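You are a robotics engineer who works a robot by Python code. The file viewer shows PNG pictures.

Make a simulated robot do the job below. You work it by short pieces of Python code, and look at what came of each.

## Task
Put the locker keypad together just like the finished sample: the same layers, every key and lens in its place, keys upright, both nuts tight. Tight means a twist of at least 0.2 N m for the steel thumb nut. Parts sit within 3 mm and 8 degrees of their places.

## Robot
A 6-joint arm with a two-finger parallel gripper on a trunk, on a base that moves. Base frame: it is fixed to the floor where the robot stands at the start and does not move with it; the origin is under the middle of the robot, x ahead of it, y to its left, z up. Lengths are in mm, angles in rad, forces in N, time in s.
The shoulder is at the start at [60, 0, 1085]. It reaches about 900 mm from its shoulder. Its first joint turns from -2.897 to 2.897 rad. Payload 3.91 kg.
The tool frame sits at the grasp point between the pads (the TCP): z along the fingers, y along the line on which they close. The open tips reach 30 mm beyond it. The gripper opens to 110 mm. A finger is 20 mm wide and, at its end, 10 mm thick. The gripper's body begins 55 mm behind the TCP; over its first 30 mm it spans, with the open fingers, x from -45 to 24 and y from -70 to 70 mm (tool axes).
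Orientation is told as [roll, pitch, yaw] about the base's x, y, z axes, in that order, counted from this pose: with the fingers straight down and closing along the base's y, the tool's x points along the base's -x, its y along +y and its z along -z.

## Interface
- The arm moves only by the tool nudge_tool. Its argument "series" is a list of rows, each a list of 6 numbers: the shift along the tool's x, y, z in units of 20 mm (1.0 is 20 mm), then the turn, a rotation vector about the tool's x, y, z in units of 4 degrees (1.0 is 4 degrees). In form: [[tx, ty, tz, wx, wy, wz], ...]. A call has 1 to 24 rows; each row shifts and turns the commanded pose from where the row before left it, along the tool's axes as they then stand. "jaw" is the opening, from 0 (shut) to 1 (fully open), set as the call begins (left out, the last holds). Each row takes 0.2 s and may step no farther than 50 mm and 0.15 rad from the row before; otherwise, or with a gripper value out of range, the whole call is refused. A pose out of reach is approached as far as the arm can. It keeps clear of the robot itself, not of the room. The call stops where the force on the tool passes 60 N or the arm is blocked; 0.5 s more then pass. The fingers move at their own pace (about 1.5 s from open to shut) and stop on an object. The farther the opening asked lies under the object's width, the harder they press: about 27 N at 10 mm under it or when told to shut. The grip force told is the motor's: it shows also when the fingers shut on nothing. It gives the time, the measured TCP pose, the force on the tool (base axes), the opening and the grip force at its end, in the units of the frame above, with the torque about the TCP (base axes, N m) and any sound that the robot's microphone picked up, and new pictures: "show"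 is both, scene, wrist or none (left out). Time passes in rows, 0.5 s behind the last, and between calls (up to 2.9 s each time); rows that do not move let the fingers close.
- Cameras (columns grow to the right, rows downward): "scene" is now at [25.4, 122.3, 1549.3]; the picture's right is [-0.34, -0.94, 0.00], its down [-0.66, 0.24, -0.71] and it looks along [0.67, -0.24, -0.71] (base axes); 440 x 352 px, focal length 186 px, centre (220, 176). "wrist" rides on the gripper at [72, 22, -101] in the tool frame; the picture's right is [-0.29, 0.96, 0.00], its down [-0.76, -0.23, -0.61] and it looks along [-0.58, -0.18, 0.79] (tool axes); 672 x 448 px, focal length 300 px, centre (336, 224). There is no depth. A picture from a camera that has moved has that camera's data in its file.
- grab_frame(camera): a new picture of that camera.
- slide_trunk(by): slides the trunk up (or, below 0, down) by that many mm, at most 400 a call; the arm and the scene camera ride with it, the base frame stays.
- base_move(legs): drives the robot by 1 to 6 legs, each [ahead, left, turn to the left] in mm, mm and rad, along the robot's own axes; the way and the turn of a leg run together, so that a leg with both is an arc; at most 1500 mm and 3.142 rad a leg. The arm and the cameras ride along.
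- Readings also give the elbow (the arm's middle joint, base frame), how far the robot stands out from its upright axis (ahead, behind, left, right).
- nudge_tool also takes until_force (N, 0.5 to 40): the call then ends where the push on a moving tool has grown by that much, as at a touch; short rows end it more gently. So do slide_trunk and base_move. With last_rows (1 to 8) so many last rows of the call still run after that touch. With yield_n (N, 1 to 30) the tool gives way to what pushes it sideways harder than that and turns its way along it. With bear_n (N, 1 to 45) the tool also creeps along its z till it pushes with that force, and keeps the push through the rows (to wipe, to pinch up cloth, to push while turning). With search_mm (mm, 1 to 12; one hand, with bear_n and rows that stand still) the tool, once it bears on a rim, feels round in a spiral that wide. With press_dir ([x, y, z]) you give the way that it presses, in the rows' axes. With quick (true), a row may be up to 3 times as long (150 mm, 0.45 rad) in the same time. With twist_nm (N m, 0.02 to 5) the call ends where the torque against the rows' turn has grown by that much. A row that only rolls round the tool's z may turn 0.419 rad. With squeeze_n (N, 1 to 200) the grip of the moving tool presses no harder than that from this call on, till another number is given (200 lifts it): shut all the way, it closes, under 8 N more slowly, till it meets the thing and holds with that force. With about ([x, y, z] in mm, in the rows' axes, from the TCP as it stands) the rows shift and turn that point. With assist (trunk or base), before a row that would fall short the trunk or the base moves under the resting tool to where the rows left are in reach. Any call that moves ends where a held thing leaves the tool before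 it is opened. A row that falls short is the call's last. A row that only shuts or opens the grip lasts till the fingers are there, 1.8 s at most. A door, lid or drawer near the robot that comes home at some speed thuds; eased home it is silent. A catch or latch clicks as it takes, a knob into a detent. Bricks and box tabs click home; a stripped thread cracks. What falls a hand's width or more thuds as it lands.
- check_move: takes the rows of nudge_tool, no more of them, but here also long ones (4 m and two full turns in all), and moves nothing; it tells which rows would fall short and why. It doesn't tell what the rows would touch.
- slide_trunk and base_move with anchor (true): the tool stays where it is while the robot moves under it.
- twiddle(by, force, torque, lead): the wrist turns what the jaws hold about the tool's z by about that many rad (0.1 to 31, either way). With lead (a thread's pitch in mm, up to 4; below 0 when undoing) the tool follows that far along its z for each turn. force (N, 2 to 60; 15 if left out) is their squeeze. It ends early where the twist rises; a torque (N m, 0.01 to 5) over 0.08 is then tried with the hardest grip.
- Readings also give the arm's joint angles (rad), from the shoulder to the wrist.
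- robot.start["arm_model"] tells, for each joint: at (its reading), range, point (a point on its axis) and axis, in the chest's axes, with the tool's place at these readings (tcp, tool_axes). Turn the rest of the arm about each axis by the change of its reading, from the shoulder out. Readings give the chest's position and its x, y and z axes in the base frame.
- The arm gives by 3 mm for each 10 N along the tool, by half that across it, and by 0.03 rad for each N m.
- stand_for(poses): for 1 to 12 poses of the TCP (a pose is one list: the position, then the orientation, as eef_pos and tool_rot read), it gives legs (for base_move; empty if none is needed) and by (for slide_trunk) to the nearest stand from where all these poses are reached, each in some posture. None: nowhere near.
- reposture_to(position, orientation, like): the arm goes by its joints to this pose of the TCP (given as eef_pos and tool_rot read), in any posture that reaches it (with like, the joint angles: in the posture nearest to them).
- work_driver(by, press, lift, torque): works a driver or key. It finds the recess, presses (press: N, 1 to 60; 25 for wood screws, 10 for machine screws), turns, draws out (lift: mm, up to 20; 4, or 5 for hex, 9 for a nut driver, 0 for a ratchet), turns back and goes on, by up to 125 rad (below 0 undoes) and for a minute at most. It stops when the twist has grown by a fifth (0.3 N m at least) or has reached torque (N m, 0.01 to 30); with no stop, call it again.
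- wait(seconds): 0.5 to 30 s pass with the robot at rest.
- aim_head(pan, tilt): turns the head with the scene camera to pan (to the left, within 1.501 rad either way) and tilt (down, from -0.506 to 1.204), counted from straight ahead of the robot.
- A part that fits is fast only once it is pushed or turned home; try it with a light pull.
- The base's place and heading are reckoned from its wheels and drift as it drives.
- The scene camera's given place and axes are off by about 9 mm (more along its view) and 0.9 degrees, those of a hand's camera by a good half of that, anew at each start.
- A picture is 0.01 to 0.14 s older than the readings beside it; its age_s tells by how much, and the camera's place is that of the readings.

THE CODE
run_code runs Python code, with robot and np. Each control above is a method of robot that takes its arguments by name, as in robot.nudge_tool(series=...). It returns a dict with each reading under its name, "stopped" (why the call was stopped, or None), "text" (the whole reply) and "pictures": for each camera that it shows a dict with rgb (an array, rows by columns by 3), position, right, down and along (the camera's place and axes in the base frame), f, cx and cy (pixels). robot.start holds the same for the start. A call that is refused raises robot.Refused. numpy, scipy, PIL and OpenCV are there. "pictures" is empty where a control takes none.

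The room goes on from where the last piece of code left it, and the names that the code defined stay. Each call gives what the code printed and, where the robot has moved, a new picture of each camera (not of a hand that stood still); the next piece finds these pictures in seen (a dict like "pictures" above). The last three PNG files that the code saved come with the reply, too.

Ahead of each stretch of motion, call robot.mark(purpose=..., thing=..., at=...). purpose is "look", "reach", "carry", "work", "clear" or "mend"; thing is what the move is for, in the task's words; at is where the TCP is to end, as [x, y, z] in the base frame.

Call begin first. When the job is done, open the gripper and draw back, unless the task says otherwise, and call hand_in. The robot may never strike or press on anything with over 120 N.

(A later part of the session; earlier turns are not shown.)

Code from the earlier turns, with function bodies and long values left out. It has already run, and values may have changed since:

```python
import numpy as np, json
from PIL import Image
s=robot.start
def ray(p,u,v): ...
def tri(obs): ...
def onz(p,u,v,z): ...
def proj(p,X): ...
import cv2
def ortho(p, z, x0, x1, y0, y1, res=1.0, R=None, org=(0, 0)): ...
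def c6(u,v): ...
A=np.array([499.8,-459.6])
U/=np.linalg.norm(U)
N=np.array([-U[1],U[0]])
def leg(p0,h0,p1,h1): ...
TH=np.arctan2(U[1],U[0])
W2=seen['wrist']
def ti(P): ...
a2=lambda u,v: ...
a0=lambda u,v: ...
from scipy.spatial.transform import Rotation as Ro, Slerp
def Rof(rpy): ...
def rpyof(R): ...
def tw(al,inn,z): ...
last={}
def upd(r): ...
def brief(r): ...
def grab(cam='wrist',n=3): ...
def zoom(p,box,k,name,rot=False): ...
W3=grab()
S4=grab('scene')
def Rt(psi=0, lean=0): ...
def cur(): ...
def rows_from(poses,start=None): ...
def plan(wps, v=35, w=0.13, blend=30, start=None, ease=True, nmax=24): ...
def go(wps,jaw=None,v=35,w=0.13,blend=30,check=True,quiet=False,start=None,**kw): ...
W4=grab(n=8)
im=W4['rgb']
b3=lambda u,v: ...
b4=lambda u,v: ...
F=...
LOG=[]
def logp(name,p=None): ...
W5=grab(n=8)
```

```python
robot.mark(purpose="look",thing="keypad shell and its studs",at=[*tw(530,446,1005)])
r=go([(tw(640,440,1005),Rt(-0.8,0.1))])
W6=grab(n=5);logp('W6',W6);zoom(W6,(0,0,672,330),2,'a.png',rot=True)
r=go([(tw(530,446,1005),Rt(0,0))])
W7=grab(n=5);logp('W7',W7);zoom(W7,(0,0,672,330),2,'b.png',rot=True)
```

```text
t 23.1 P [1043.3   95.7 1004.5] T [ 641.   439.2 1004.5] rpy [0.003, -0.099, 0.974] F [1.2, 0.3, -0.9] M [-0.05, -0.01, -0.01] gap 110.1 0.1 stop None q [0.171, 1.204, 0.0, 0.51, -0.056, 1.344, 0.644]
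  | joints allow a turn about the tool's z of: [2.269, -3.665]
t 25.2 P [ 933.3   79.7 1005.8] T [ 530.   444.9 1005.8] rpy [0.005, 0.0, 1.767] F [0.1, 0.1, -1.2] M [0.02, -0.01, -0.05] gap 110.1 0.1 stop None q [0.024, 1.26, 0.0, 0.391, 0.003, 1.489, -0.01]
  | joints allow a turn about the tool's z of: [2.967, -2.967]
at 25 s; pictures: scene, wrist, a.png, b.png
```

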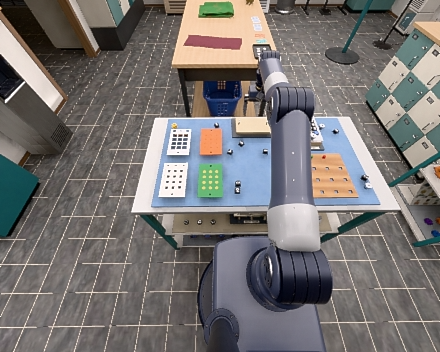

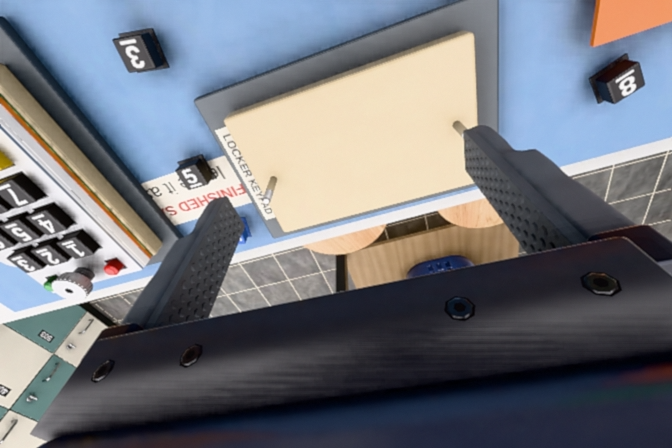

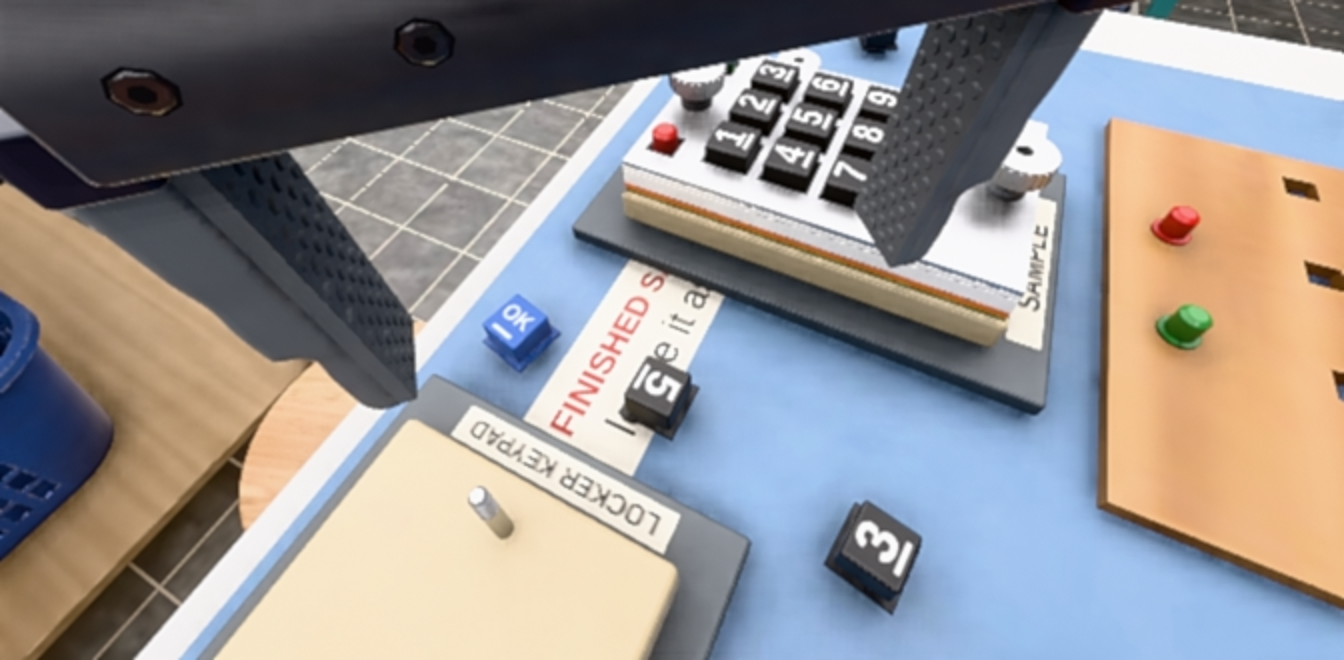

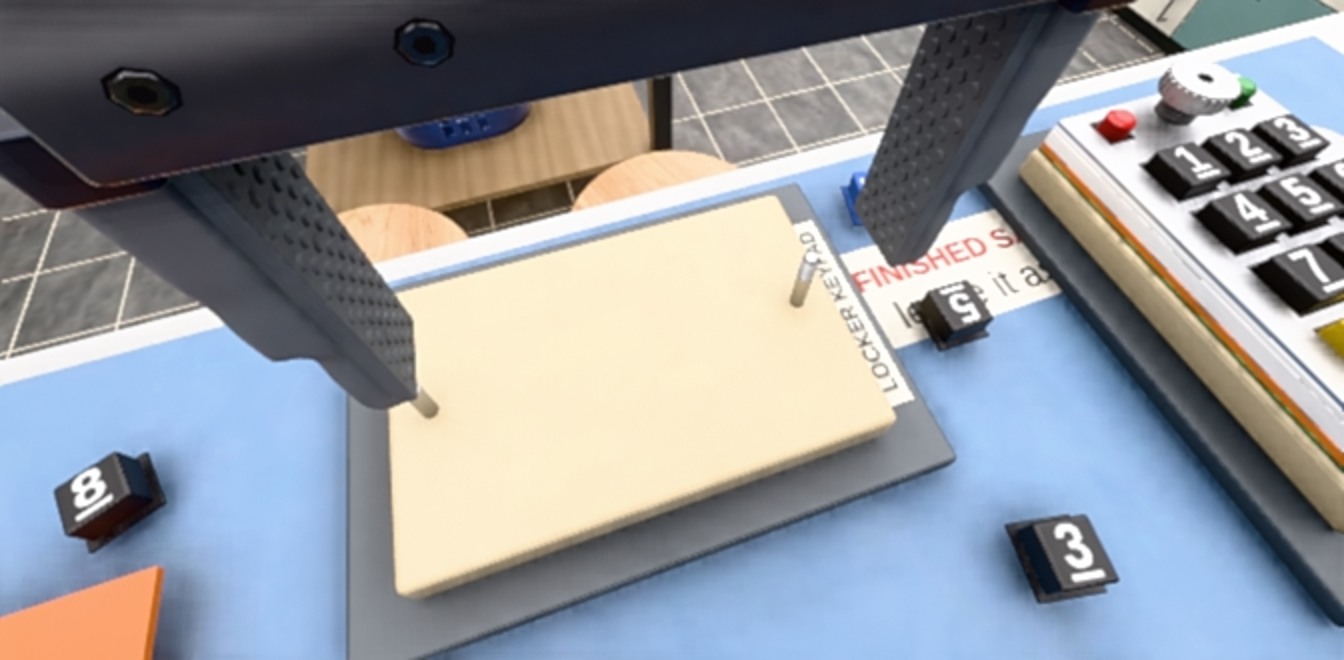

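```python
robot.mark(purpose="reach",thing="green circuit board",at=[*tw(325,125,1000)])
r=go([(tw(430,290,1020),Rt(0,0))])
W8=grab(n=5);logp('W8',W8);zoom(W8,(0,0,672,330),2,'a.png',rot=True)
r=go([(tw(326,122,1000),Rt(0,0))])
W9=grab(n=5);logp('W9',W9);zoom(W9,(0,0,672,330),2,'b.png',rot=True)
```

```text
t 27.4 P [ 865.2  -90.5 1020.3] T [ 430.1  291.1 1020.3] rpy [-0.008, 0.003, 1.763] F [-0.4, 0.0, -0.3] M [0.04, 0.03, -0.02] gap 110.1 0.1 stop None q [-0.169, 0.798, 0.0, 1.241, -0.007, 1.107, 0.188]
  | joints allow a turn about the tool's z of: [2.793, -3.142]
t 29.5 P [ 796.  -275.1  999. ] T [326.4 123.5 999. ] rpy [0.0, -0.002, 1.768] F [-0.7, 0.2, 0.0] M [-0.01, -0.01, -0.01] gap 110.1 0.1 stop None q [-0.501, 0.571, 0.0, 1.735, 0.0, 0.834, 0.513]
  | joints allow a turn about the tool's z of: [2.443, -3.491]
at 29 s; pictures: scene, wrist, a.png, b.png
```

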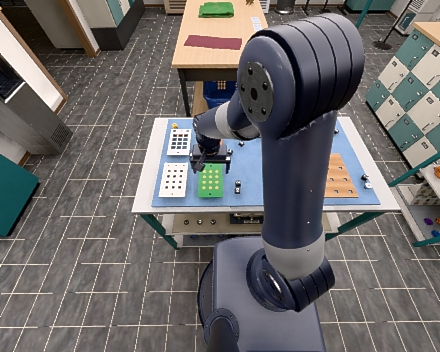

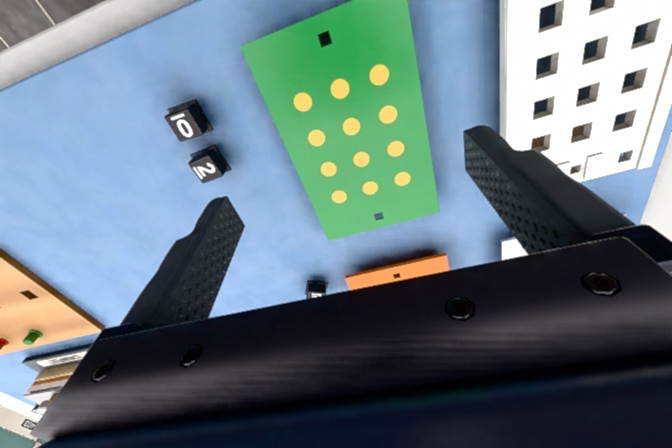

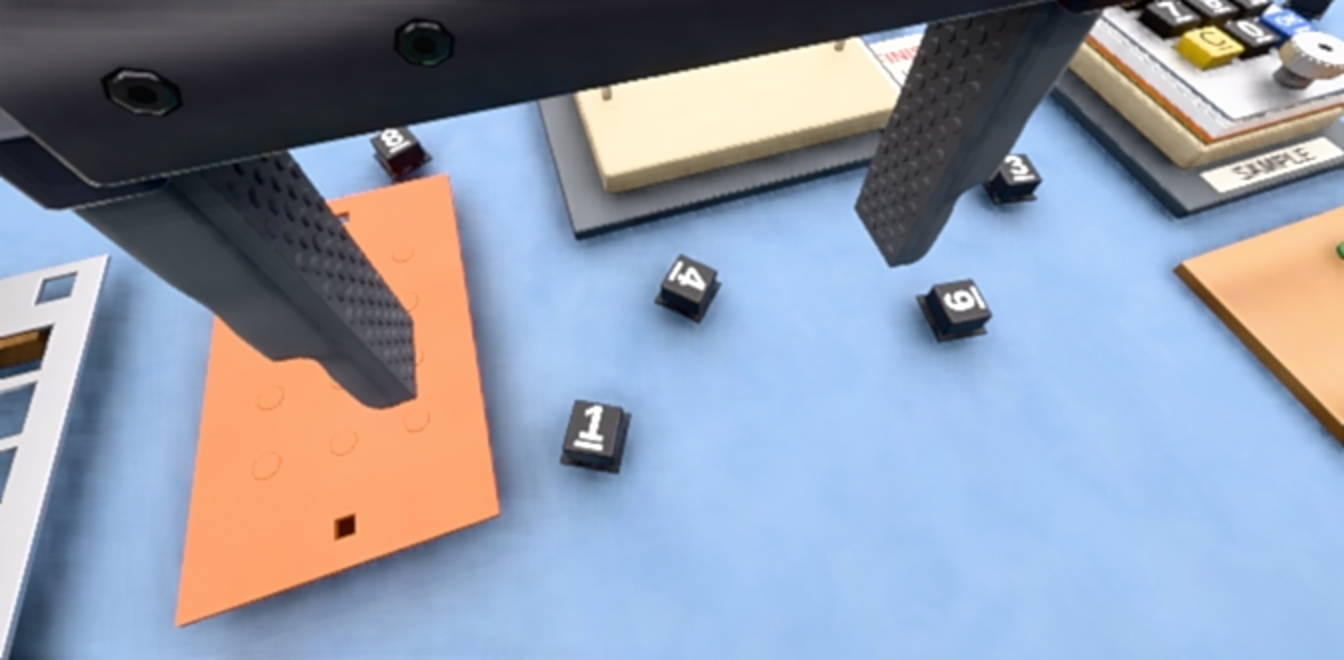

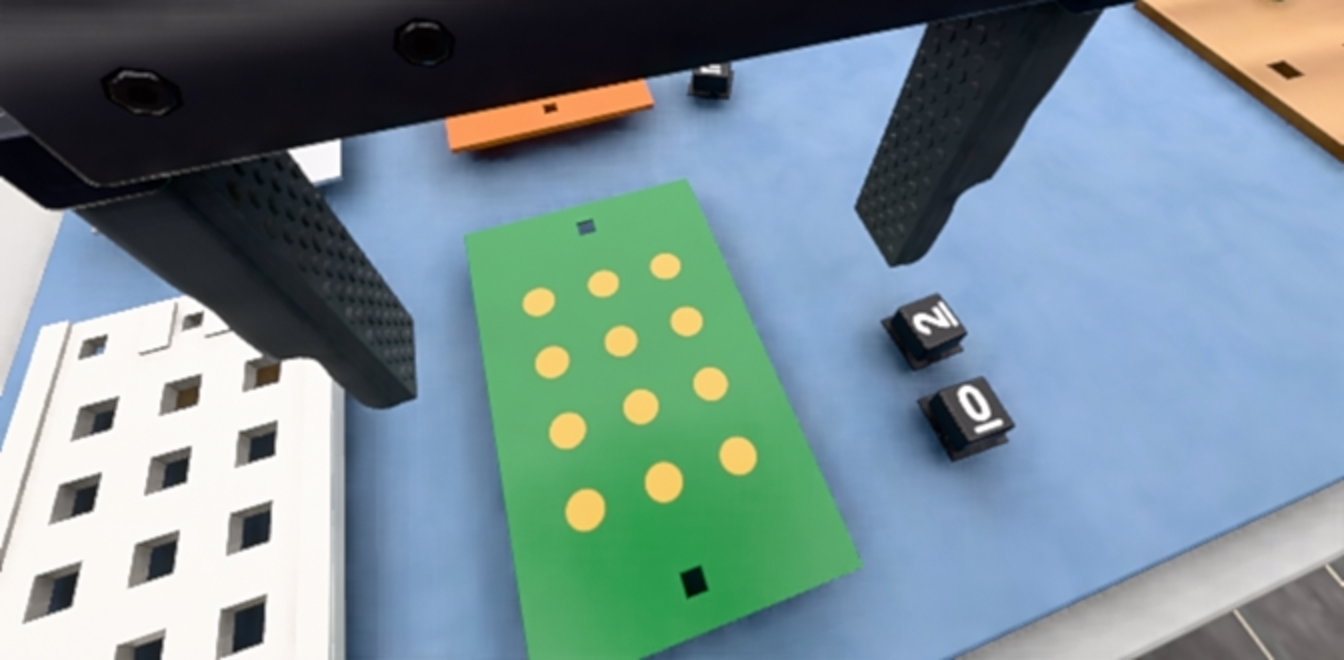

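```python
np.set_printoptions(precision=3,suppress=True,linewidth=160)
def camR(p): return np.stack([p['right'],p['down'],p['along']],1)
for L in LOG:
    P=np.array(L['r']['eef_pos']);R=Rof(L['r']['tool_rot']);p=L['p']
    print(L['name'],R.T@(p['position']-P),Ro.from_matrix(R.T@camR(p)).as_rotvec(),p['f'])
Rn=Ro.from_matrix(np.array([Rof(L['r']['tool_rot']).T@camR(L['p']) for L in LOG])).mean().as_matrix()
tn=np.mean([Rof(L['r']['tool_rot']).T@(L['p']['position']-np.array(L['r']['eef_pos'])) for L in LOG],0)
def mk(Rc,t,rgb=None,f=300.4): return dict(position=t,right=Rc[:,0],down=Rc[:,1],along=Rc[:,2],f=f,cx=336.,cy=224.,rgb=rgb)
from PIL import ImageDraw
def show(p,box,k,name,pts=(),segs=(),gamma=1.0,grid=0):
    a=p['rgb'] if gamma==1 else (255*(p['rgb']/255.)**gamma).astype(np.uint8)
    box=tuple(int(b) for b in box)
    im=Image.fromarray(a).crop(box);im=im.resize((int(im.width*k),int(im.height*k)),Image.BICUBIC);d=ImageDraw.Draw(im)
    T=lambda q:((q[0]-box[0])*k,(q[1]-box[1])*k)
    if grid:
        for u in range(-(-box[0]//grid)*grid,box[2],grid): d.line([T((u,box[1])),(T((u,0))[0],8)],fill=(255,0,255));d.text((T((u,0))[0]+2,8),str(u),fill=(255,0,255))
        for v in range(-(-box[1]//grid)*grid,box[3],grid): d.line([T((box[0],v)),(8,T((0,v))[1])],fill=(255,0,255));d.text((10,T((0,v))[1]-4),str(v),fill=(255,0,255))
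    for q in pts:
        x,y=T(q);d.ellipse([x-2,y-2,x+2,y+2],fill=(255,0,0))
    for a_,b_ in segs: d.line([T(a_),T(b_)],fill=(255,0,255))
    if name: im.save(name)
    return im
CN=mk(Rn,tn)
fp=np.array([[10,55,30],[-10,55,30],[10,-55,30],[-10,-55,30],[10,55,-20],[-10,55,-20],[10,-55,-20],[-10,-55,-20]])
uv=proj(CN,fp);print(uv)
show(W9,(440,110,640,270),6,'a.png',pts=uv,gamma=0.55,grid=10);show(W9,(110,180,270,340),6,'b.png',pts=uv,gamma=0.55,grid=10)
```

```text
W4 [  73.004   19.332 -101.586] [-0.451 -0.605  1.788] 300.4
W5 [ 69.843  21.86  -99.776] [-0.449 -0.606  1.787] 300.4
W6 [  71.791   21.027 -100.928] [-0.45  -0.605  1.791] 300.4
W7 [  70.941   21.641 -101.193] [-0.449 -0.61   1.79 ] 300.4
W8 [  71.179   21.853 -100.565] [-0.449 -0.606  1.789] 300.4
W9 [ 70.701  22.324 -99.842] [-0.45  -0.606  1.79 ] 300.4
[[448.568 132.629]
 [451.535 171.436]
 [227.334 193.903]
 [245.6   223.801]
 [496.194 191.317]
 [495.022 238.27 ]
 [189.145 264.038]
 [216.786 296.911]]
at 29 s; pictures: a.png, b.png
```

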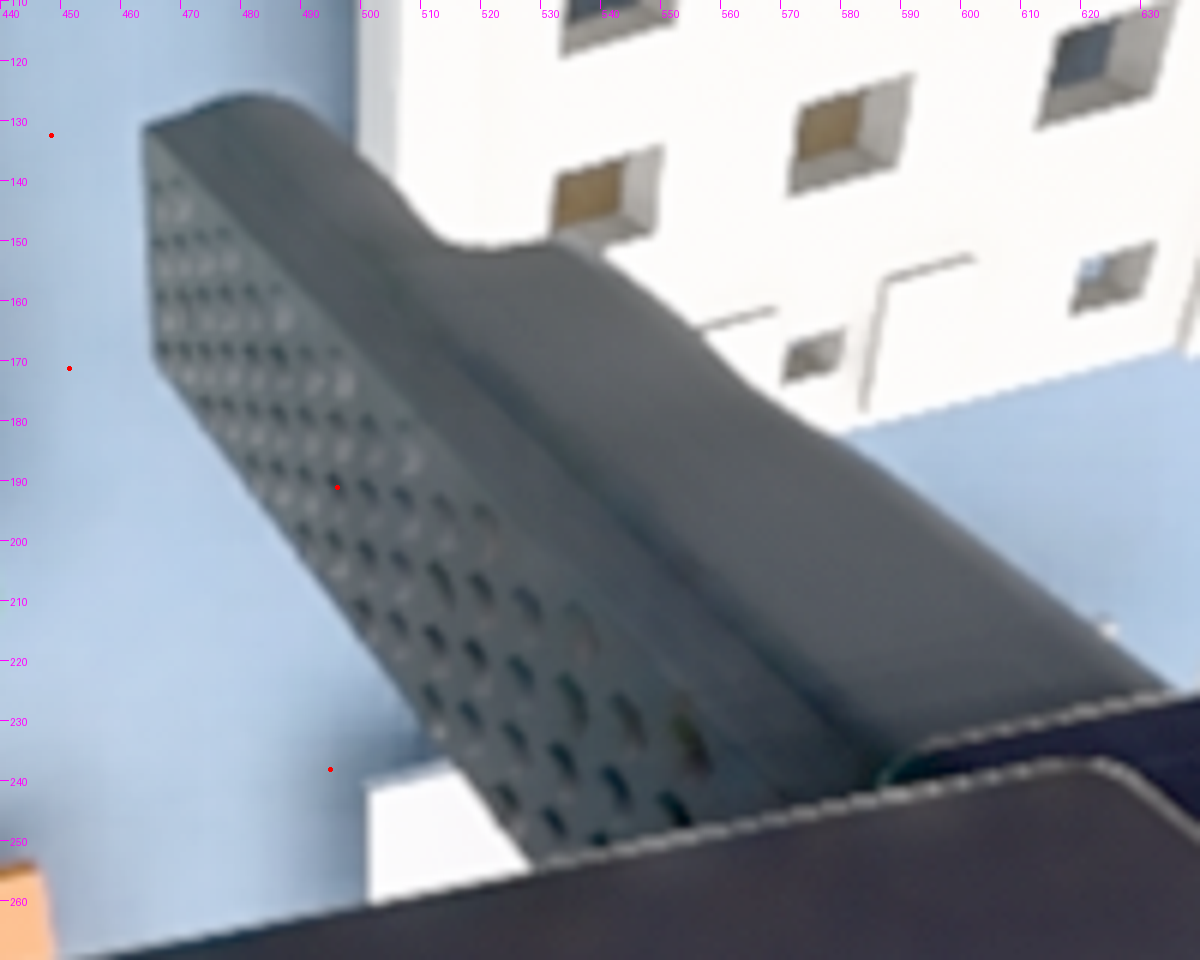

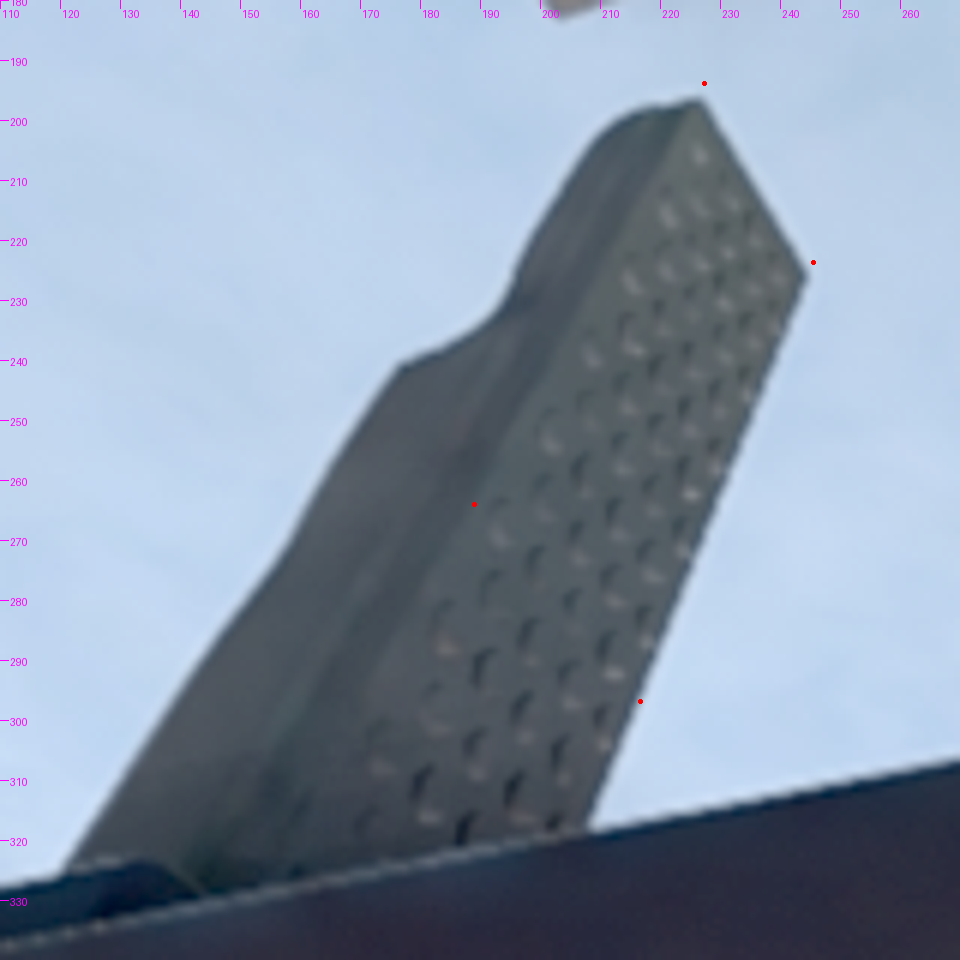

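```python
def H(P,R):
    M=np.eye(4);M[:3,:3]=R;M[:3,3]=P;return M
inv=np.linalg.inv
tg=[(tw(728,422,980),Rt(-np.pi/2,0.3)),(tw(640,440,1005),Rt(-0.8,0.1)),(tw(530,446,1005),Rt(0,0)),(tw(430,290,1020),Rt(0,0)),(tw(326,122,1000),Rt(0,0))]
Hr=[H(np.array(L['r']['eef_pos']),Rof(L['r']['tool_rot'])) for L in LOG]
Hc=[H(L['p']['position'],camR(L['p']))@inv(H(tn,Rn)) for L in LOG]
def dd(a,b): return np.r_[b[:3,3]-a[:3,3],1000*Ro.from_matrix(b[:3,:3]@a[:3,:3].T).as_rotvec()]
np.set_printoptions(precision=1)
for i,t in enumerate(tg):
    D=inv(Hr[i])@H(*t)
    print('read',dd(Hr[i]@D,Hr[i+1]),'cam',dd(Hc[i]@D,Hc[i+1]),'cam-tgt',dd(H(*t),Hc[i+1]))
AM=s['arm_model']
def fk(r):
    q=np.array(r['joint angles']);M=np.eye(4)
    for j in range(7):
        ax=np.array(AM['axis'][j]);
        if np.linalg.norm(ax)<0.5: continue
        Rj=Ro.from_rotvec(ax/np.linalg.norm(ax)*(q[j]-AM['at'][j])).as_matrix();pt=np.array(AM['point'][j])
        M=M@H(pt-Rj@pt,Rj)
    M=M@H(np.array(AM['tcp']),np.array(AM['tool_axes']).T)
    return M
for L,a,b in zip(LOG,Hr,Hc):
    print(L['r']['chest position'],L['r']['chest axes'][0],L['r']['robot x, y, heading'],L['r']['trunk travel left (down, up)'])
C=H(np.mean([L['r']['chest position'] for L in LOG],0),Ro.from_matrix(np.array([np.array(L['r']['chest axes']).T for L in LOG])).mean().as_matrix())
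for L,a,b in zip(LOG,Hr,Hc): print('fk-read',dd(a,C@fk(L['r'])),'fk-cam',dd(b,C@fk(L['r'])))
```

```text
read [-1.6 -0.8  1.7  0.9  0.2 -3.1] cam [-1.9  1.6  0.2 -0.7 -0.6 -3.5] cam-tgt [-0.1  0.   1.3 -0.7  0.4 -1.6]
read [ 1.1 -0.6 -0.5  0.9  3.   8.1] cam [-0.5 -2.   0.1  2.8  4.4  5.6] cam-tgt [ 1.  -1.3 -0.4  1.1  4.6  7.2]
read [ 0.2 -1.1  0.8 -1.   4.9  0.8] cam [ 0.3 -0.1  1.2  0.6  1.8 -0.4] cam-tgt [ 0.1 -0.7  1.5  0.8  3.4 -1.3]
read [-0.1  1.1  0.3 -1.4 -8.4 -3.2] cam [-0.2  0.5 -0.1 -3.4 -7.1 -1.1] cam-tgt [-0.6  1.1  0.2 -1.6 -8.7 -3.2]
read [ 0.1  1.5 -1.   2.   0.4  1.8] cam [-0.5  1.9 -1.8  1.8  1.3  0.9] cam-tgt [-1.   1.8 -1.8  1.6  1.1  0.9]
[1069.9, -637.2, 1128.7] [-0.2072, 0.9783, -0.0009] [1068.7, -642.0, 1.782] [-570.0, 20.0]
[1069.4, -636.7, 1128.7] [-0.2072, 0.9783, -0.0013] [1068.7, -642.0, 1.782] [-570.0, 20.0]
[1069.7, -638.4, 1129.0] [-0.2072, 0.9783, -0.0014] [1068.7, -642.0, 1.782] [-570.0, 20.0]
[1069.5, -638.4, 1129.0] [-0.2072, 0.9783, -0.0014] [1068.7, -642.0, 1.782] [-570.0, 20.0]
[1069.3, -638.9, 1129.0] [-0.2072, 0.9783, -0.001] [1068.7, -642.0, 1.782] [-570.0, 20.0]
[1069.2, -637.6, 1128.4] [-0.2071, 0.9783, -0.0006] [1068.7, -642.0, 1.782] [-570.0, 20.0]
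fk-read [ 0.5 -1.   1.4  1.2 -0.8  2.5] fk-cam [-1.6  0.4  0.4  1.2 -1.8  0.6]
fk-read [ 1.7  0.2 -0.4 -1.7  0.8  0.7] fk-cam [ 0.2 -0.7  0.1 -0.   0.6 -0.9]
fk-read [-0.2 -0.7  0.8  1.5  1.3  0.8] fk-cam [-0.  -0.   0.7  1.3 -0.3  1.7]
fk-read [ 0.3 -0.4  0.6  1.3 -2.  -1.8] fk-cam [ 0.4 -0.8 -0.1 -0.5 -0.5  0.3]
fk-read [-0.3 -0.4  0.4 -1.1  0.7  0.6] fk-cam [ 0.2 -0.4  0.5 -0.9  0.9  0.6]
fk-read [ 0.2 -0.3 -0.5 -1.5  0.4 -0.5] fk-cam [ 1.2 -0.6  0.3 -1.2 -0.3  0.4]
at 29 s; pictures: none, as the robot has not moved
```

```python
from scipy.optimize import least_squares
from scipy import ndimage as ndi
CH=np.mean([L['r']['chest position'] for L in LOG],0)
def tcpH(r,p=None,ch=None):
    Cm=H(CH if ch is None else ch,Ro.from_matrix(np.array(r['chest axes']).T).as_matrix());return Cm@fk(r)
MT=H(tn,Rn);FOC=300.4
def cam(Ht,rgb=None,M=None):
    Hc_=Ht@(MT if M is None else M);return mk(Hc_[:3,:3],Hc_[:3,3],rgb,FOC)
V={L['name']:dict(H=tcpH(L['r']),rgb=L['p']['rgb']) for L in LOG}
V['W3']=dict(H=H(W3['position'],camR(W3))@inv(H(tn,Rn)),rgb=W3['rgb'])
gm=np.zeros((448,672),np.uint8)
cv2.fillPoly(gm,[np.array([(0,360),(95,325),(120,318),(172,236),(205,195),(228,191),(249,226),(213,314),(522,251),(461,172),(459,127),(490,120),(515,146),(540,145),(640,222),(672,220),(672,448),(0,448)])],1)
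def patch(c,X,rad,res=0.3,ang=0,col=False):
    g=np.arange(-rad,rad+1e-6,res);Xg,Yg=np.meshgrid(g,g);e1=np.array([np.cos(TH+ang),np.sin(TH+ang),0]);e2=np.array([-e1[1],e1[0],0])
    P=np.asarray(X)+Xg[...,None]*e1-Yg[...,None]*e2
    uv=proj(c,P).astype(np.float32)-0.5
    im=cv2.remap(c['rgb'].astype(np.float32) if col else c['rgb'].astype(np.float32)@np.array([.3,.59,.11],np.float32),uv[...,0],uv[...,1],cv2.INTER_CUBIC)
    m=cv2.remap(gm,uv[...,0],uv[...,1],cv2.INTER_NEAREST,borderValue=1)
    if ((P-c['position'])@c['along']).min()<0: m[:]=1
    return im,m
def tv(n): return cam(V[n]['H'],V[n]['rgb'])
r2=lambda u,v:(672-u/2,330-v/2); r5=lambda u,v:(520-u/4,320-v/4)
FE={}
def addf(n,view,uv,z,rad): FE[n]=dict(ref=view,uv=uv,X=onz(tv(view),*uv,z),rad=rad)
addf('k3','W6',r2(887,547),889,7);addf('k5','W6',r2(660,380),889,7);addf('kOK','W6',r2(515,320),889,7);addf('k8','W7',r2(88,492),889,7)
addf('k4','W8',r2(687,275),889,7);addf('k1','W8',r2(592,426),889,7);addf('k6','W8',r2(963,298),889,7);addf('k2','W9',r2(935,319),889,7);addf('k0','W9',r2(978,408),889,7)
addf('k7','W4',(80,56),889,7);addf('k9','W4',r5(975,135),889,7)
for n,(u,v) in dict(s1=(360,678),s2=(350,560),s3=(342,458),s4=(542,622),s5=(510,512),s6=(488,422),s7=(712,577),s8=(662,472),s9=(625,385),sC=(875,528),s0=(813,435),sOK=(765,352)).items(): addf(n,'W5',r5(u,v),928,7)
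addf('snut','W5',r5(975,338),940,6)
addf('lab1','W6',r2(510,447),877,7);addf('lab2','W6',r2(560,472),877,7);addf('lab3','W6',r2(635,508),877,7)
addf('fin1','W6',r2(580,395),871,8);addf('fin2','W6',r2(625,320),871,8)
addf('sam1','W4',r5(490,605),877,6);addf('sam2','W4',r5(620,570),877,6)
addf('wh1','W4',(358,33),876,9);addf('wh2','W4',(286,61),876,9);addf('wh3','W4',(220,87),876,9)
addf('pad1','W9',r2(665,266),897,9);addf('pad2','W9',r2(686,321),897,9);addf('pad3','W9',r2(710,384),897,9);addf('pad4','W9',r2(603,284),897,9);addf('ph','W9',r2(586,227),897,7)
addf('oh','W8',r2(345,527),897,7)
def match(ct,c,X,rad,sr,res=0.3,thr=0.75):
    t,mt=patch(ct,X,rad,res);im,m=patch(c,X,rad+sr,res)
    dt=np.linalg.norm(X-ct['position']);d=np.linalg.norm(X-c['position'])
    sg=0.6*np.sqrt(abs(d*d-dt*dt))/300/res
    if sg>0.3:
        if d>dt: t=cv2.GaussianBlur(t,(0,0),sg)
        else: im=cv2.GaussianBlur(im,(0,0),sg)
    cc=cv2.matchTemplate(im,t,cv2.TM_CCOEFF_NORMED);j,i=np.unravel_index(cc.argmax(),cc.shape)
    if min(i,j)<1 or max(i,j)>=cc.shape[0]-1 or cc[j,i]<thr or m[j:j+t.shape[0],i:i+t.shape[1]].any(): return None
    sub=lambda a,b,c_:0.5*(a-c_)/(a-2*b+c_)
    di=i+sub(*cc[j,i-1:i+2])-(cc.shape[1]-1)/2;dj=j+sub(*cc[j-1:j+2,i])-(cc.shape[0]-1)/2
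    return proj(c,X+res*(di*np.r_[U,0]-dj*np.r_[N,0])),cc[j,i]
def allmatch(sr):
    obs=[]
    for n,f in FE.items():
        ct=tv(f['ref']);X=onz(ct,*f['uv'],f['X'][2]);o=[(n,f['ref'],np.array(f['uv']),1)]
        for vn in V:
            if vn==f['ref']: continue
            c=tv(vn);_,d=ray(c,*proj(c,X))
            if -d[2]<0.45: continue
            m=match(ct,c,X,f['rad'],sr)
            if m: o.append((n,vn,m[0],m[1]))
        if len(o)>1: obs+=o
    return obs
obs=allmatch(6)
for n in FE: print(n,ti(FE[n]['X']),[(v,round(float(c),2)) for m,v,_,c in obs if m==n])
```

```text
k3 [640.9 367.2 889. ] [('W6', 1.0), ('W7', 0.99), ('W3', 0.94)]
k5 [658.2 456.9 889. ] [('W6', 1.0), ('W7', 0.99)]
kOK [654.5 523.  889. ] []
k8 [334.1 476.5 889. ] []
k4 [457.3 352.9 889. ] []
k1 [401.9 299.4 889. ] []
k6 [570.3 306.8 889. ] [('W8', 1.0), ('W4', 0.97), ('W3', 0.95)]
k2 [434.4 126.7 889. ] [('W9', 1.0), ('W3', 0.97)]
k0 [430.   91.7 889. ] [('W9', 1.0), ('W3', 0.98)]
k7 [984.1 168.4 889. ] [('W4', 1.0), ('W3', 0.96)]
k9 [948.9 447.2 889. ] [('W4', 1.0), ('W5', 0.94), ('W3', 0.93)]
s1 [755.9 472.9 928. ] [('W5', 1.0), ('W6', 0.98)]
s2 [781.2 473.6 928. ] [('W5', 1.0), ('W6', 0.98)]
s3 [808.5 474.3 928. ] []
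s4 [757.2 446.7 928. ] [('W5', 1.0), ('W6', 0.98)]
s5 [783.1 448.  928. ] [('W5', 1.0), ('W6', 0.98)]
s6 [808.8 448.5 928. ] [('W5', 1.0), ('W6', 0.97)]
s7 [757. 421. 928.] []
s8 [783.5 422.4 928. ] []
s9 [810.2 423.  928. ] []
sC [758.  394.5 928. ] [('W5', 1.0), ('W3', 0.81)]
s0 [783.2 395.9 928. ] [('W5', 1.0), ('W3', 0.95)]
sOK [810.1 396.  928. ] []
snut [783.2 366.3 940. ] []
lab1 [614.3 497.3 877. ] []
lab2 [615.4 475.4 877. ] [('W6', 1.0), ('W7', 0.95)]
lab3 [617.4 445.1 877. ] [('W6', 1.0), ('W7', 0.97), ('W3', 0.9)]
fin1 [645.4 487.9 871. ] []
fin2 [684.1 489.8 871. ] []
sam1 [773.4 335.6 877. ] [('W4', 1.0), ('W8', 0.87), ('W3', 0.79)]
sam2 [805.9 335.8 877. ] [('W4', 1.0), ('W8', 0.88), ('W3', 0.86)]
wh1 [782.2 216.1 876. ] [('W4', 1.0), ('W3', 0.97)]
wh2 [841.1 217.6 876. ] [('W4', 1.0), ('W3', 0.97)]
wh3 [900.8 219.4 876. ] [('W4', 1.0), ('W6', 0.96)]
pad1 [339.6 175.3 897. ] []
pad2 [340.3 149.9 897. ] []
pad3 [341.  124.3 897. ] []
pad4 [314.2 174.3 897. ] []
ph [313.5 203.1 897. ] []
oh [316.  287.8 897. ] [('W8', 1.0), ('W3', 0.99)]
at 29 s; pictures: none, as the robot has not moved
```

```python
for v in V.values(): v['H0']=v['H'].copy()
def dH(x): return H(x[:3],Ro.from_rotvec(x[3:6]/1000).as_matrix())
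FOBS=np.array([(463.7,131),(465.7,170),(227,196.3),(244.3,226)])
def BA(obs,extra=None,fing=False,fitf=False):
    global MT,FOC
    fn=sorted({o[0] for o in obs});vn=list(V);nv=len(vn)
    x0=np.r_[np.zeros(7),np.zeros(6*nv),np.concatenate([FE[n]['X'] for n in fn])]
    def unpack(x):
        M=H(tn+x[:3],Ro.from_rotvec(x[3:6]/1000).as_matrix()@Rn)
        Hs={v:V[v]['H0']@dH(x[7+6*i:13+6*i]) for i,v in enumerate(vn)}
        return M,Hs,{n:x[7+6*nv+3*i:10+6*nv+3*i] for i,n in enumerate(fn)},300.4+x[6]
    def res(x):
        M,Hs,Xs,f=unpack(x);cs={v:dict(cam(Hs[v],None,M),f=f) for v in vn}
        e=[(proj(cs[v],Xs[n])-uv)/0.25 for n,v,uv,_ in obs]
        e+= [x[:3]/4,x[3:6]/7,[x[6]/(3 if fitf else 0.01)]]
        for i,v in enumerate(vn):
            k=2.5 if v=='W3' else 1
            e+=[x[7+6*i:10+6*i]/0.4/k,x[10+6*i:13+6*i]/0.6/k]
        if fing: e.append(((proj(dict(cam(np.eye(4),None,M),f=f),fp[:4])-FOBS)/0.5).ravel())
        return np.concatenate(e)
    so=least_squares(res,x0,loss='soft_l1',f_scale=2,x_scale=1.0)
    M,Hs,Xs,f=unpack(so.x);MT=M;FOC=f
    for v in vn: V[v]['H']=Hs[v]
    for n in fn: FE[n]['X']=Xs[n]
    cov=np.linalg.inv(so.jac.T@so.jac);e=res(so.x)[:2*len(obs)].reshape(-1,2)*0.25
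    print('mount',so.x[:7],'+-',np.sqrt(np.diag(cov))[:7],'rms %.2f'%np.sqrt((e**2).mean()),'n',len(obs),'bad',[(o[0],o[1],np.round(q,1)) for o,q in zip(obs,e) if np.linalg.norm(q)>0.9])
    return so
obs=allmatch(14);so=BA(obs)
for it in range(2):
    obs=allmatch(8);so=BA(obs)
for n in FE: print(n,ti(FE[n]['X']),[(v,round(float(c),2)) for m,v,_,c in obs if m==n])
print(so.x[7:7+6*len(V)].reshape(-1,6))
print(proj(cam(np.eye(4)),fp[:4])-FOBS)
```

```text
mount [-3.4 -3.1  0.1 -0.9  6.6 -1.5  0. ] +- [0.8 0.7 3.4 1.2 2.2 1.3 0. ] rms 0.31 n 82 bad [('lab2', 'W6', array([-0.3,  3.1])), ('lab2', 'W7', array([ 1.6, -0.5])), ('lab2', 'W3', array([1.6, 0.3]))]
mount [-3.4 -3.1  0.1 -0.8  6.8 -1.4  0. ] +- [0.8 0.7 3.4 1.2 2.2 1.3 0. ] rms 0.32 n 82 bad [('lab2', 'W6', array([-0.3,  3.1])), ('lab2', 'W7', array([ 1.6, -0.5])), ('lab2', 'W3', array([1.5, 0.3]))]
mount [-3.4 -3.1  0.1 -0.8  6.8 -1.4  0. ] +- [0.8 0.7 3.4 1.2 2.2 1.3 0. ] rms 0.32 n 82 bad [('lab2', 'W6', array([-0.3,  3.2])), ('lab2', 'W7', array([ 1.6, -0.5])), ('lab2', 'W3', array([1.5, 0.3]))]
k3 [644.4 365.9 887.8] [('W6', 1.0), ('W7', 0.99), ('W3', 0.94)]
k5 [662.4 456.4 886.1] [('W6', 1.0), ('W7', 0.98)]
kOK [654.5 523.  889. ] []
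k8 [334.1 476.5 889. ] []
k4 [457.3 352.9 889. ] []
k1 [401.9 299.4 889. ] []
k6 [573.4 308.8 887.7] [('W8', 1.0), ('W4', 0.97), ('W3', 0.95)]
k2 [437.7 129.4 887.7] [('W9', 1.0), ('W3', 0.98)]
k0 [433.5  94.3 887.6] [('W9', 1.0), ('W3', 0.99)]
k7 [988.1 170.3 887.7] [('W4', 1.0), ('W3', 0.96)]
k9 [951.1 448.1 887.6] [('W4', 1.0), ('W5', 0.94), ('W3', 0.93)]
s1 [762.5 471.3 924.4] [('W5', 1.0), ('W6', 0.98), ('W7', 0.98)]
s2 [788.4 472.1 924.4] [('W5', 1.0), ('W6', 0.99), ('W7', 0.98)]
s3 [816.7 472.9 924.1] [('W5', 1.0), ('W7', 0.98)]
s4 [763.7 444.3 924.5] [('W5', 1.0), ('W6', 0.98), ('W7', 0.99)]
s5 [790.3 445.6 924.4] [('W5', 1.0), ('W6', 0.98), ('W7', 0.99)]
s6 [816.2 446.2 924.8] [('W5', 1.0), ('W6', 0.97)]
s7 [762.9 417.8 925.2] [('W5', 1.0), ('W4', 0.98)]
s8 [789.9 419.3 925.2] [('W5', 1.0), ('W4', 0.98)]
s9 [817.2 420.1 925.1] [('W5', 1.0), ('W4', 0.95)]
sC [764.  390.7 925.1] [('W5', 1.0), ('W4', 0.96), ('W3', 0.81)]
s0 [789.7 392.1 925.1] [('W5', 1.0), ('W4', 0.98), ('W3', 0.94)]
sOK [817.2 392.4 925.1] [('W5', 1.0), ('W4', 0.96), ('W3', 0.9)]
snut [790.9 361.3 936.6] [('W5', 1.0), ('W4', 0.98), ('W3', 0.99)]
lab1 [614.3 497.3 877. ] []
lab2 [623.8 480.3 862. ] [('W6', 1.0), ('W7', 0.97), ('W3', 0.8)]
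lab3 [620.3 443.6 877.7] [('W6', 1.0), ('W7', 0.97), ('W3', 0.9)]
fin1 [645.4 487.9 871. ] []
fin2 [684.1 489.8 871. ] []
sam1 [776.6 335.9 877.9] [('W4', 1.0), ('W8', 0.87), ('W3', 0.79)]
sam2 [808.9 336.  878.3] [('W4', 1.0), ('W8', 0.88), ('W3', 0.85)]
wh1 [785.4 217.8 873.5] [('W4', 1.0), ('W5', 0.93), ('W3', 0.97)]
wh2 [844.8 219.5 872.9] [('W4', 1.0), ('W3', 0.97)]
wh3 [905.1 221.4 872.9] [('W4', 1.0), ('W6', 0.95)]
pad1 [344.4 185.  883.9] [('W9', 1.0), ('W3', 0.98)]
pad2 [345.2 158.2 883.8] [('W9', 1.0), ('W3', 0.98)]
pad3 [346.  131.1 883.9] [('W9', 1.0), ('W3', 0.98)]
pad4 [317.5 183.9 883.9] [('W9', 1.0), ('W3', 0.98)]
ph [316.6 214.5 883.9] [('W9', 1.0), ('W3', 0.98)]
oh [314.3 292.3 886.2] [('W8', 1.0), ('W3', 0.99)]
[[ 0.  -0.3  0.3  0.   0.1 -0. ]
 [-0.2  0.3 -0.6 -0.1 -0.2  0.1]
 [ 0.5 -0.4  0.4  0.  -0.   0.9]
 [-0.2  0.  -0.1  0.   0.2 -0.7]
 [ 0.3  0.2 -0.  -0.   0.1 -0. ]
 [-0.2  0.1 -0.2 -0.  -0.1 -0. ]
 [-0.8  0.5  1.1  0.5 -0.5 -1. ]]
[[-8.4 -5.3]
 [-7.9 -4.1]
 [ 2.6 -7.6]
 [ 3.6 -6.4]]
at 29 s; pictures: none, as the robot has not moved
```

```python
obs=[o for o in obs if o[0]!='lab2']
so=BA(obs,fing=True);print(proj(cam(np.eye(4)),fp[:4])-FOBS)
obs=[o for o in allmatch(8) if o[0]!='lab2'];so=BA(obs,fing=True);print(proj(cam(np.eye(4)),fp[:4])-FOBS, MT)
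for n in FE: print(n,ti(FE[n]['X']),end='; ')
show(tv('W7'),(235,150,315,230),12,'a.png',grid=10);show(tv('W6'),(395,40,455,100),15,'b.png',grid=10)
im=show(tv('W7'),(435,105,485,150),14,None,grid=10);im2=show(tv('W8'),(235,290,385,325),7,None,grid=10)
c=Image.new('RGB',(1100,900));c.paste(im,(0,0));c.paste(im2,(0,640));c.save('c.png')
```

```text
mount [-3.9 -4.1  7.2 -0.3  8.5 -0.5  0. ] +- [0.3 0.3 0.4 1.2 2.2 1.2 0. ] rms 0.07 n 79 bad []
[[-0.3 -0.6]
 [-0.3  2. ]
 [ 0.2 -0.8]
 [ 2.1  1.1]]
mount [-3.9 -4.1  7.2 -0.3  8.5 -0.5  0. ] +- [0.3 0.3 0.4 1.2 2.2 1.2 0. ] rms 0.07 n 79 bad []
[[-0.3 -0.6]
 [-0.3  2. ]
 [ 0.2 -0.8]
 [ 2.1  1.1]] [[ -0.3  -0.8  -0.6  67.4]
 [  1.   -0.2  -0.2  17.3]
 [  0.   -0.6   0.8 -93.5]
 [  0.    0.    0.    1. ]]
k3 [645.8 365.6 880.7]; k5 [663.3 455.8 879.9]; kOK [654.5 523.  889. ]; k8 [334.1 476.5 889. ]; k4 [457.3 352.9 889. ]; k1 [401.9 299.4 889. ]; k6 [574.8 308.7 880.2]; k2 [438.9 129.5 880.3]; k0 [434.7  94.3 880.4]; k7 [989.4 169.8 880.6]; k9 [952.5 447.4 880.2]; s1 [763.3 470.7 917.9]; s2 [788.6 471.3 918.4]; s3 [816.4 472.  918.2]; s4 [764.6 443.8 918. ]; s5 [790.8 445.1 918.1]; s6 [816.4 445.6 918.5]; s7 [764.5 417.3 918. ]; s8 [791.4 418.8 918. ]; s9 [818.7 419.6 917.8]; sC [765.6 390.2 917.9]; s0 [791.2 391.7 917.9]; sOK [818.7 391.9 917.8]; snut [792.3 360.9 929.4]; lab1 [614.3 497.3 877. ]; lab2 [623.8 480.3 862. ]; lab3 [621.7 443.4 870.4]; fin1 [645.4 487.9 871. ]; fin2 [684.1 489.8 871. ]; sam1 [778.  335.6 870.6]; sam2 [810.4 335.6 871. ]; wh1 [786.7 217.5 866.3]; wh2 [846.1 219.2 865.7]; wh3 [906.2 220.9 866.2]; pad1 [345.6 185.2 876.3]; pad2 [346.4 158.4 876.4]; pad3 [347.1 131.3 876.4]; pad4 [318.7 184.2 876.4]; ph [317.9 214.8 876.3]; oh [315.4 292.7 878.2];
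at 29 s; pictures: a.png, b.png, c.png
```

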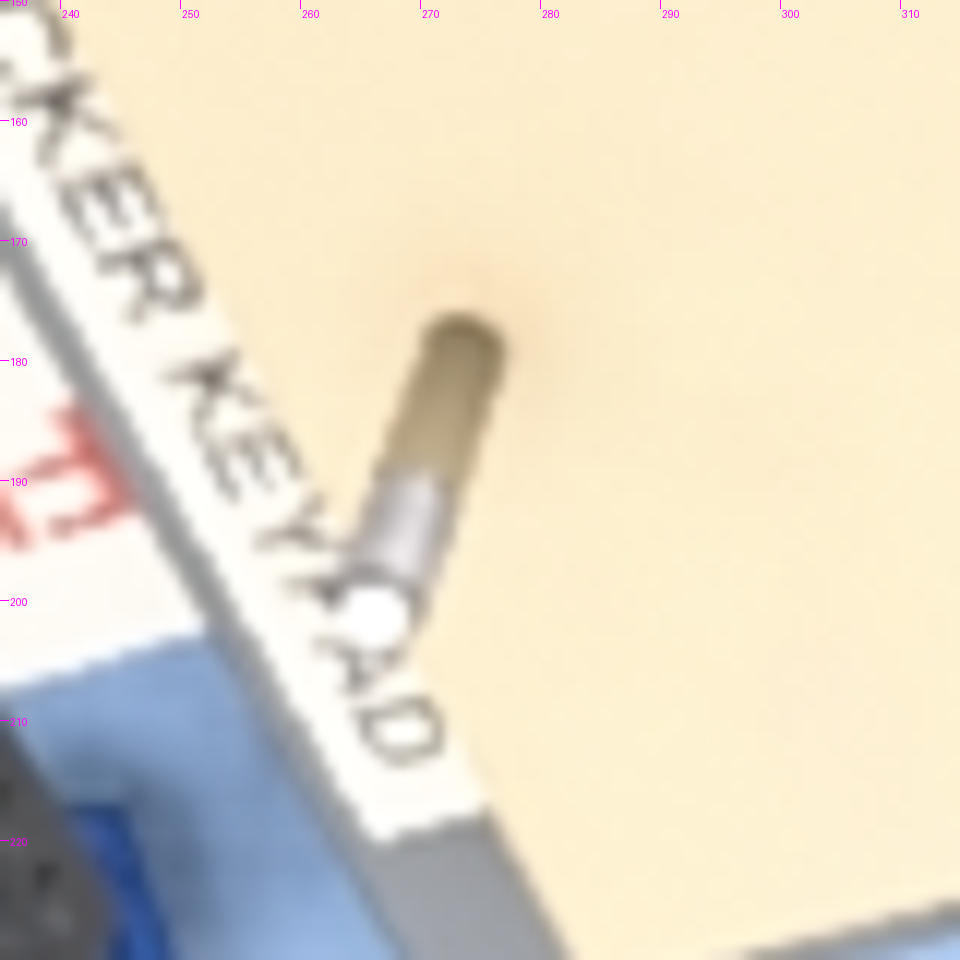

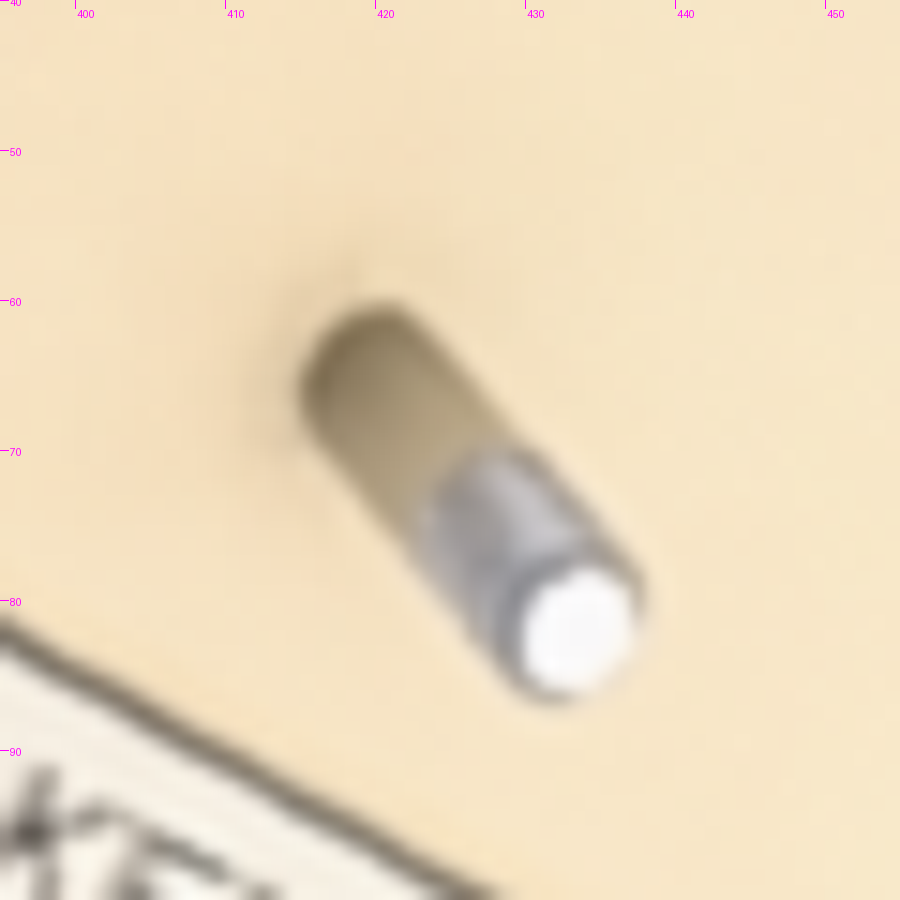

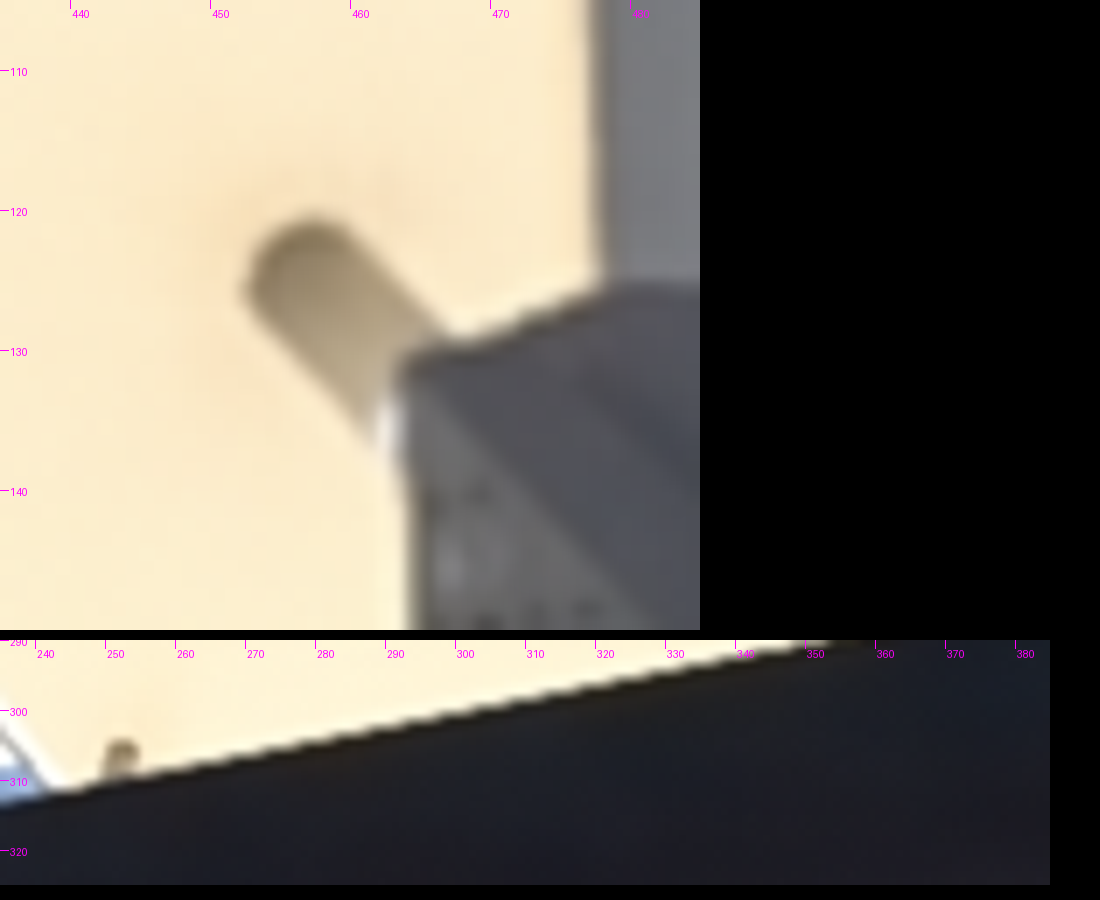

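```python
np.set_printoptions(precision=2)
tipB,e=tri([(tv('W7'),266.2,201.2),(tv('W6'),433.5,82)]);print('tipB',ti(tipB),e)
baseB,e=tri([(tv('W7'),273.4,179.3),(tv('W6'),419.8,65)]);print('baseB',ti(baseB),e)
baseA=onz(tv('W7'),456.6,124.5,baseB[2]);print('baseA',ti(baseA))
def chan(rgb,w): return rgb.astype(np.float32)@np.array(w,np.float32)
def edge3(c,Pa,Pb,sr=4,w=(.3,.59,.11),pol=0,step=3,mask=None,mg=3):
    # subpixel edge points along the projected segment
    g=chan(c['rgb'],w);a,b=proj(c,Pa),proj(c,Pb);L=np.linalg.norm(b-a);t=(b-a)/L;n=np.array([-t[1],t[0]]);out=[]
    ss=np.arange(-sr,sr+.01,0.25);mk_=gm if mask is None else mask
    for s_ in np.arange(0,L+1e-6,step):
        q=a+t*s_
        if not(sr+2<q[0]<670-sr and sr+2<q[1]<446-sr) or mk_[int(q[1]),int(q[0])]: continue
        pr=np.mean([ndi.map_coordinates(g,((q+t*k)[None]+ss[:,None]*n-0.5).T[::-1],order=1) for k in(-1,0,1)],0)
        d=ndi.gaussian_filter1d(pr,2.5,order=1)*4;d=np.abs(d) if pol==0 else d*pol;i=d.argmax()
        if i<1 or i>len(d)-2 or d[i]<mg: continue
        out.append(q+n*(ss[i]+0.125*(d[i-1]-d[i+1])/(d[i-1]-2*d[i]+d[i+1])))
    return np.array(out).reshape(-1,2)
def blob(c,X,rad,w,res=0.2):
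    im,m=patch(c,X,rad,res,col=True);g=im@np.array(w,np.float32)
    lo,hi=np.percentile(g,15),np.percentile(g,97);wt=np.clip((g-lo)/(hi-lo)*2-0.5,0,1)
    lab,_=ndi.label(wt>0.02);k=np.bincount(lab[lab>0].ravel(),weights=wt[lab>0]).argmax();wt=wt*(lab==k)
    j,i=ndi.center_of_mass(wt);n=(g.shape[0]-1)/2
    return np.asarray(X)+res*((i-n)*np.r_[U,0]-(j-n)*np.r_[N,0]),wt.sum()*res*res
c=tv('W9');zp=876.35
pads=np.array([[blob(c,tw(319.5+27.2*i+0.8*j,184.2+1.0*i-27*j,zp),8,(1,0.3,-0.5))[0] for i in(-1,0,1)] for j in range(4)])
print(np.array([ti(p) for p in pads.reshape(-1,3)]))
h1,a1=blob(c,tw(318,214.8,zp),6,(0,-1,1));h2,a2_=blob(c,tw(322,73,zp),6,(0,-1,0));print(ti(h1),a1,ti(h2),a2_,np.linalg.norm(h1-h2))
for nm,(u,v) in dict(a=r2(466,237),b=r2(686,180),c=r2(862,567)).items(): print(nm,ti(onz(c,u,v,zp)))
```

```text
tipB [593.8  472.31 920.75] [0.04454993319965068, 0.044549933199700714]
baseB [593.47 471.68 890.18] [0.06337935605758253, 0.0633793560577293]
baseA [453.19 469.01 890.18]
[[292.   183.5  876.35]
 [318.91 184.31 876.35]
 [345.8  185.13 876.35]
 [292.77 156.57 876.35]
 [319.73 157.42 876.35]
 [346.61 158.17 876.35]
 [293.57 129.76 876.35]
 [320.55 130.55 876.35]
 [347.39 131.37 876.35]
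 [294.35 102.9  876.35]
 [321.35 103.7  876.35]
 [348.21 104.5  876.35]]
[317.91 214.2  876.35] 40.604523 [322.16  73.45 876.35] 45.173607 140.81676407314245
a [266.7  224.32 876.35]
b [368.32 227.78 876.35]
c [373.45  62.17 876.35]
at 29 s; pictures: none, as the robot has not moved
```

```python
def recal(p): return cam(H(p['position'],camR(p))@inv(H(tn,Rn)),p['rgb'])
c2=recal(W2);c3=tv('W3')
print('cam3',ti(c3['position']),'cam2',ti(c2['position']),'chest',ti(CH))
show(c3,(140,0,380,110),6,'a.png',grid=10);show(c2,(240,10,480,130),6,'b.png',grid=10)
print('edge W9',[ti(onz(tv('W9'),u,v,861)) for u,v in[(0,66),(145,0)]])
show(tv('W9'),(0,0,240,120),5,'c.png',grid=10)
```

```text
cam3 [ 669.01   10.13 1289.69] cam2 [ 348.61 -124.76 1244.82] chest [ 524.24 -285.5  1128.8 ]
edge W9 [array([543.18,  25.2 , 861.  ]), array([423.11,  23.09, 861.  ])]
at 29 s; pictures: a.png, b.png, c.png
```

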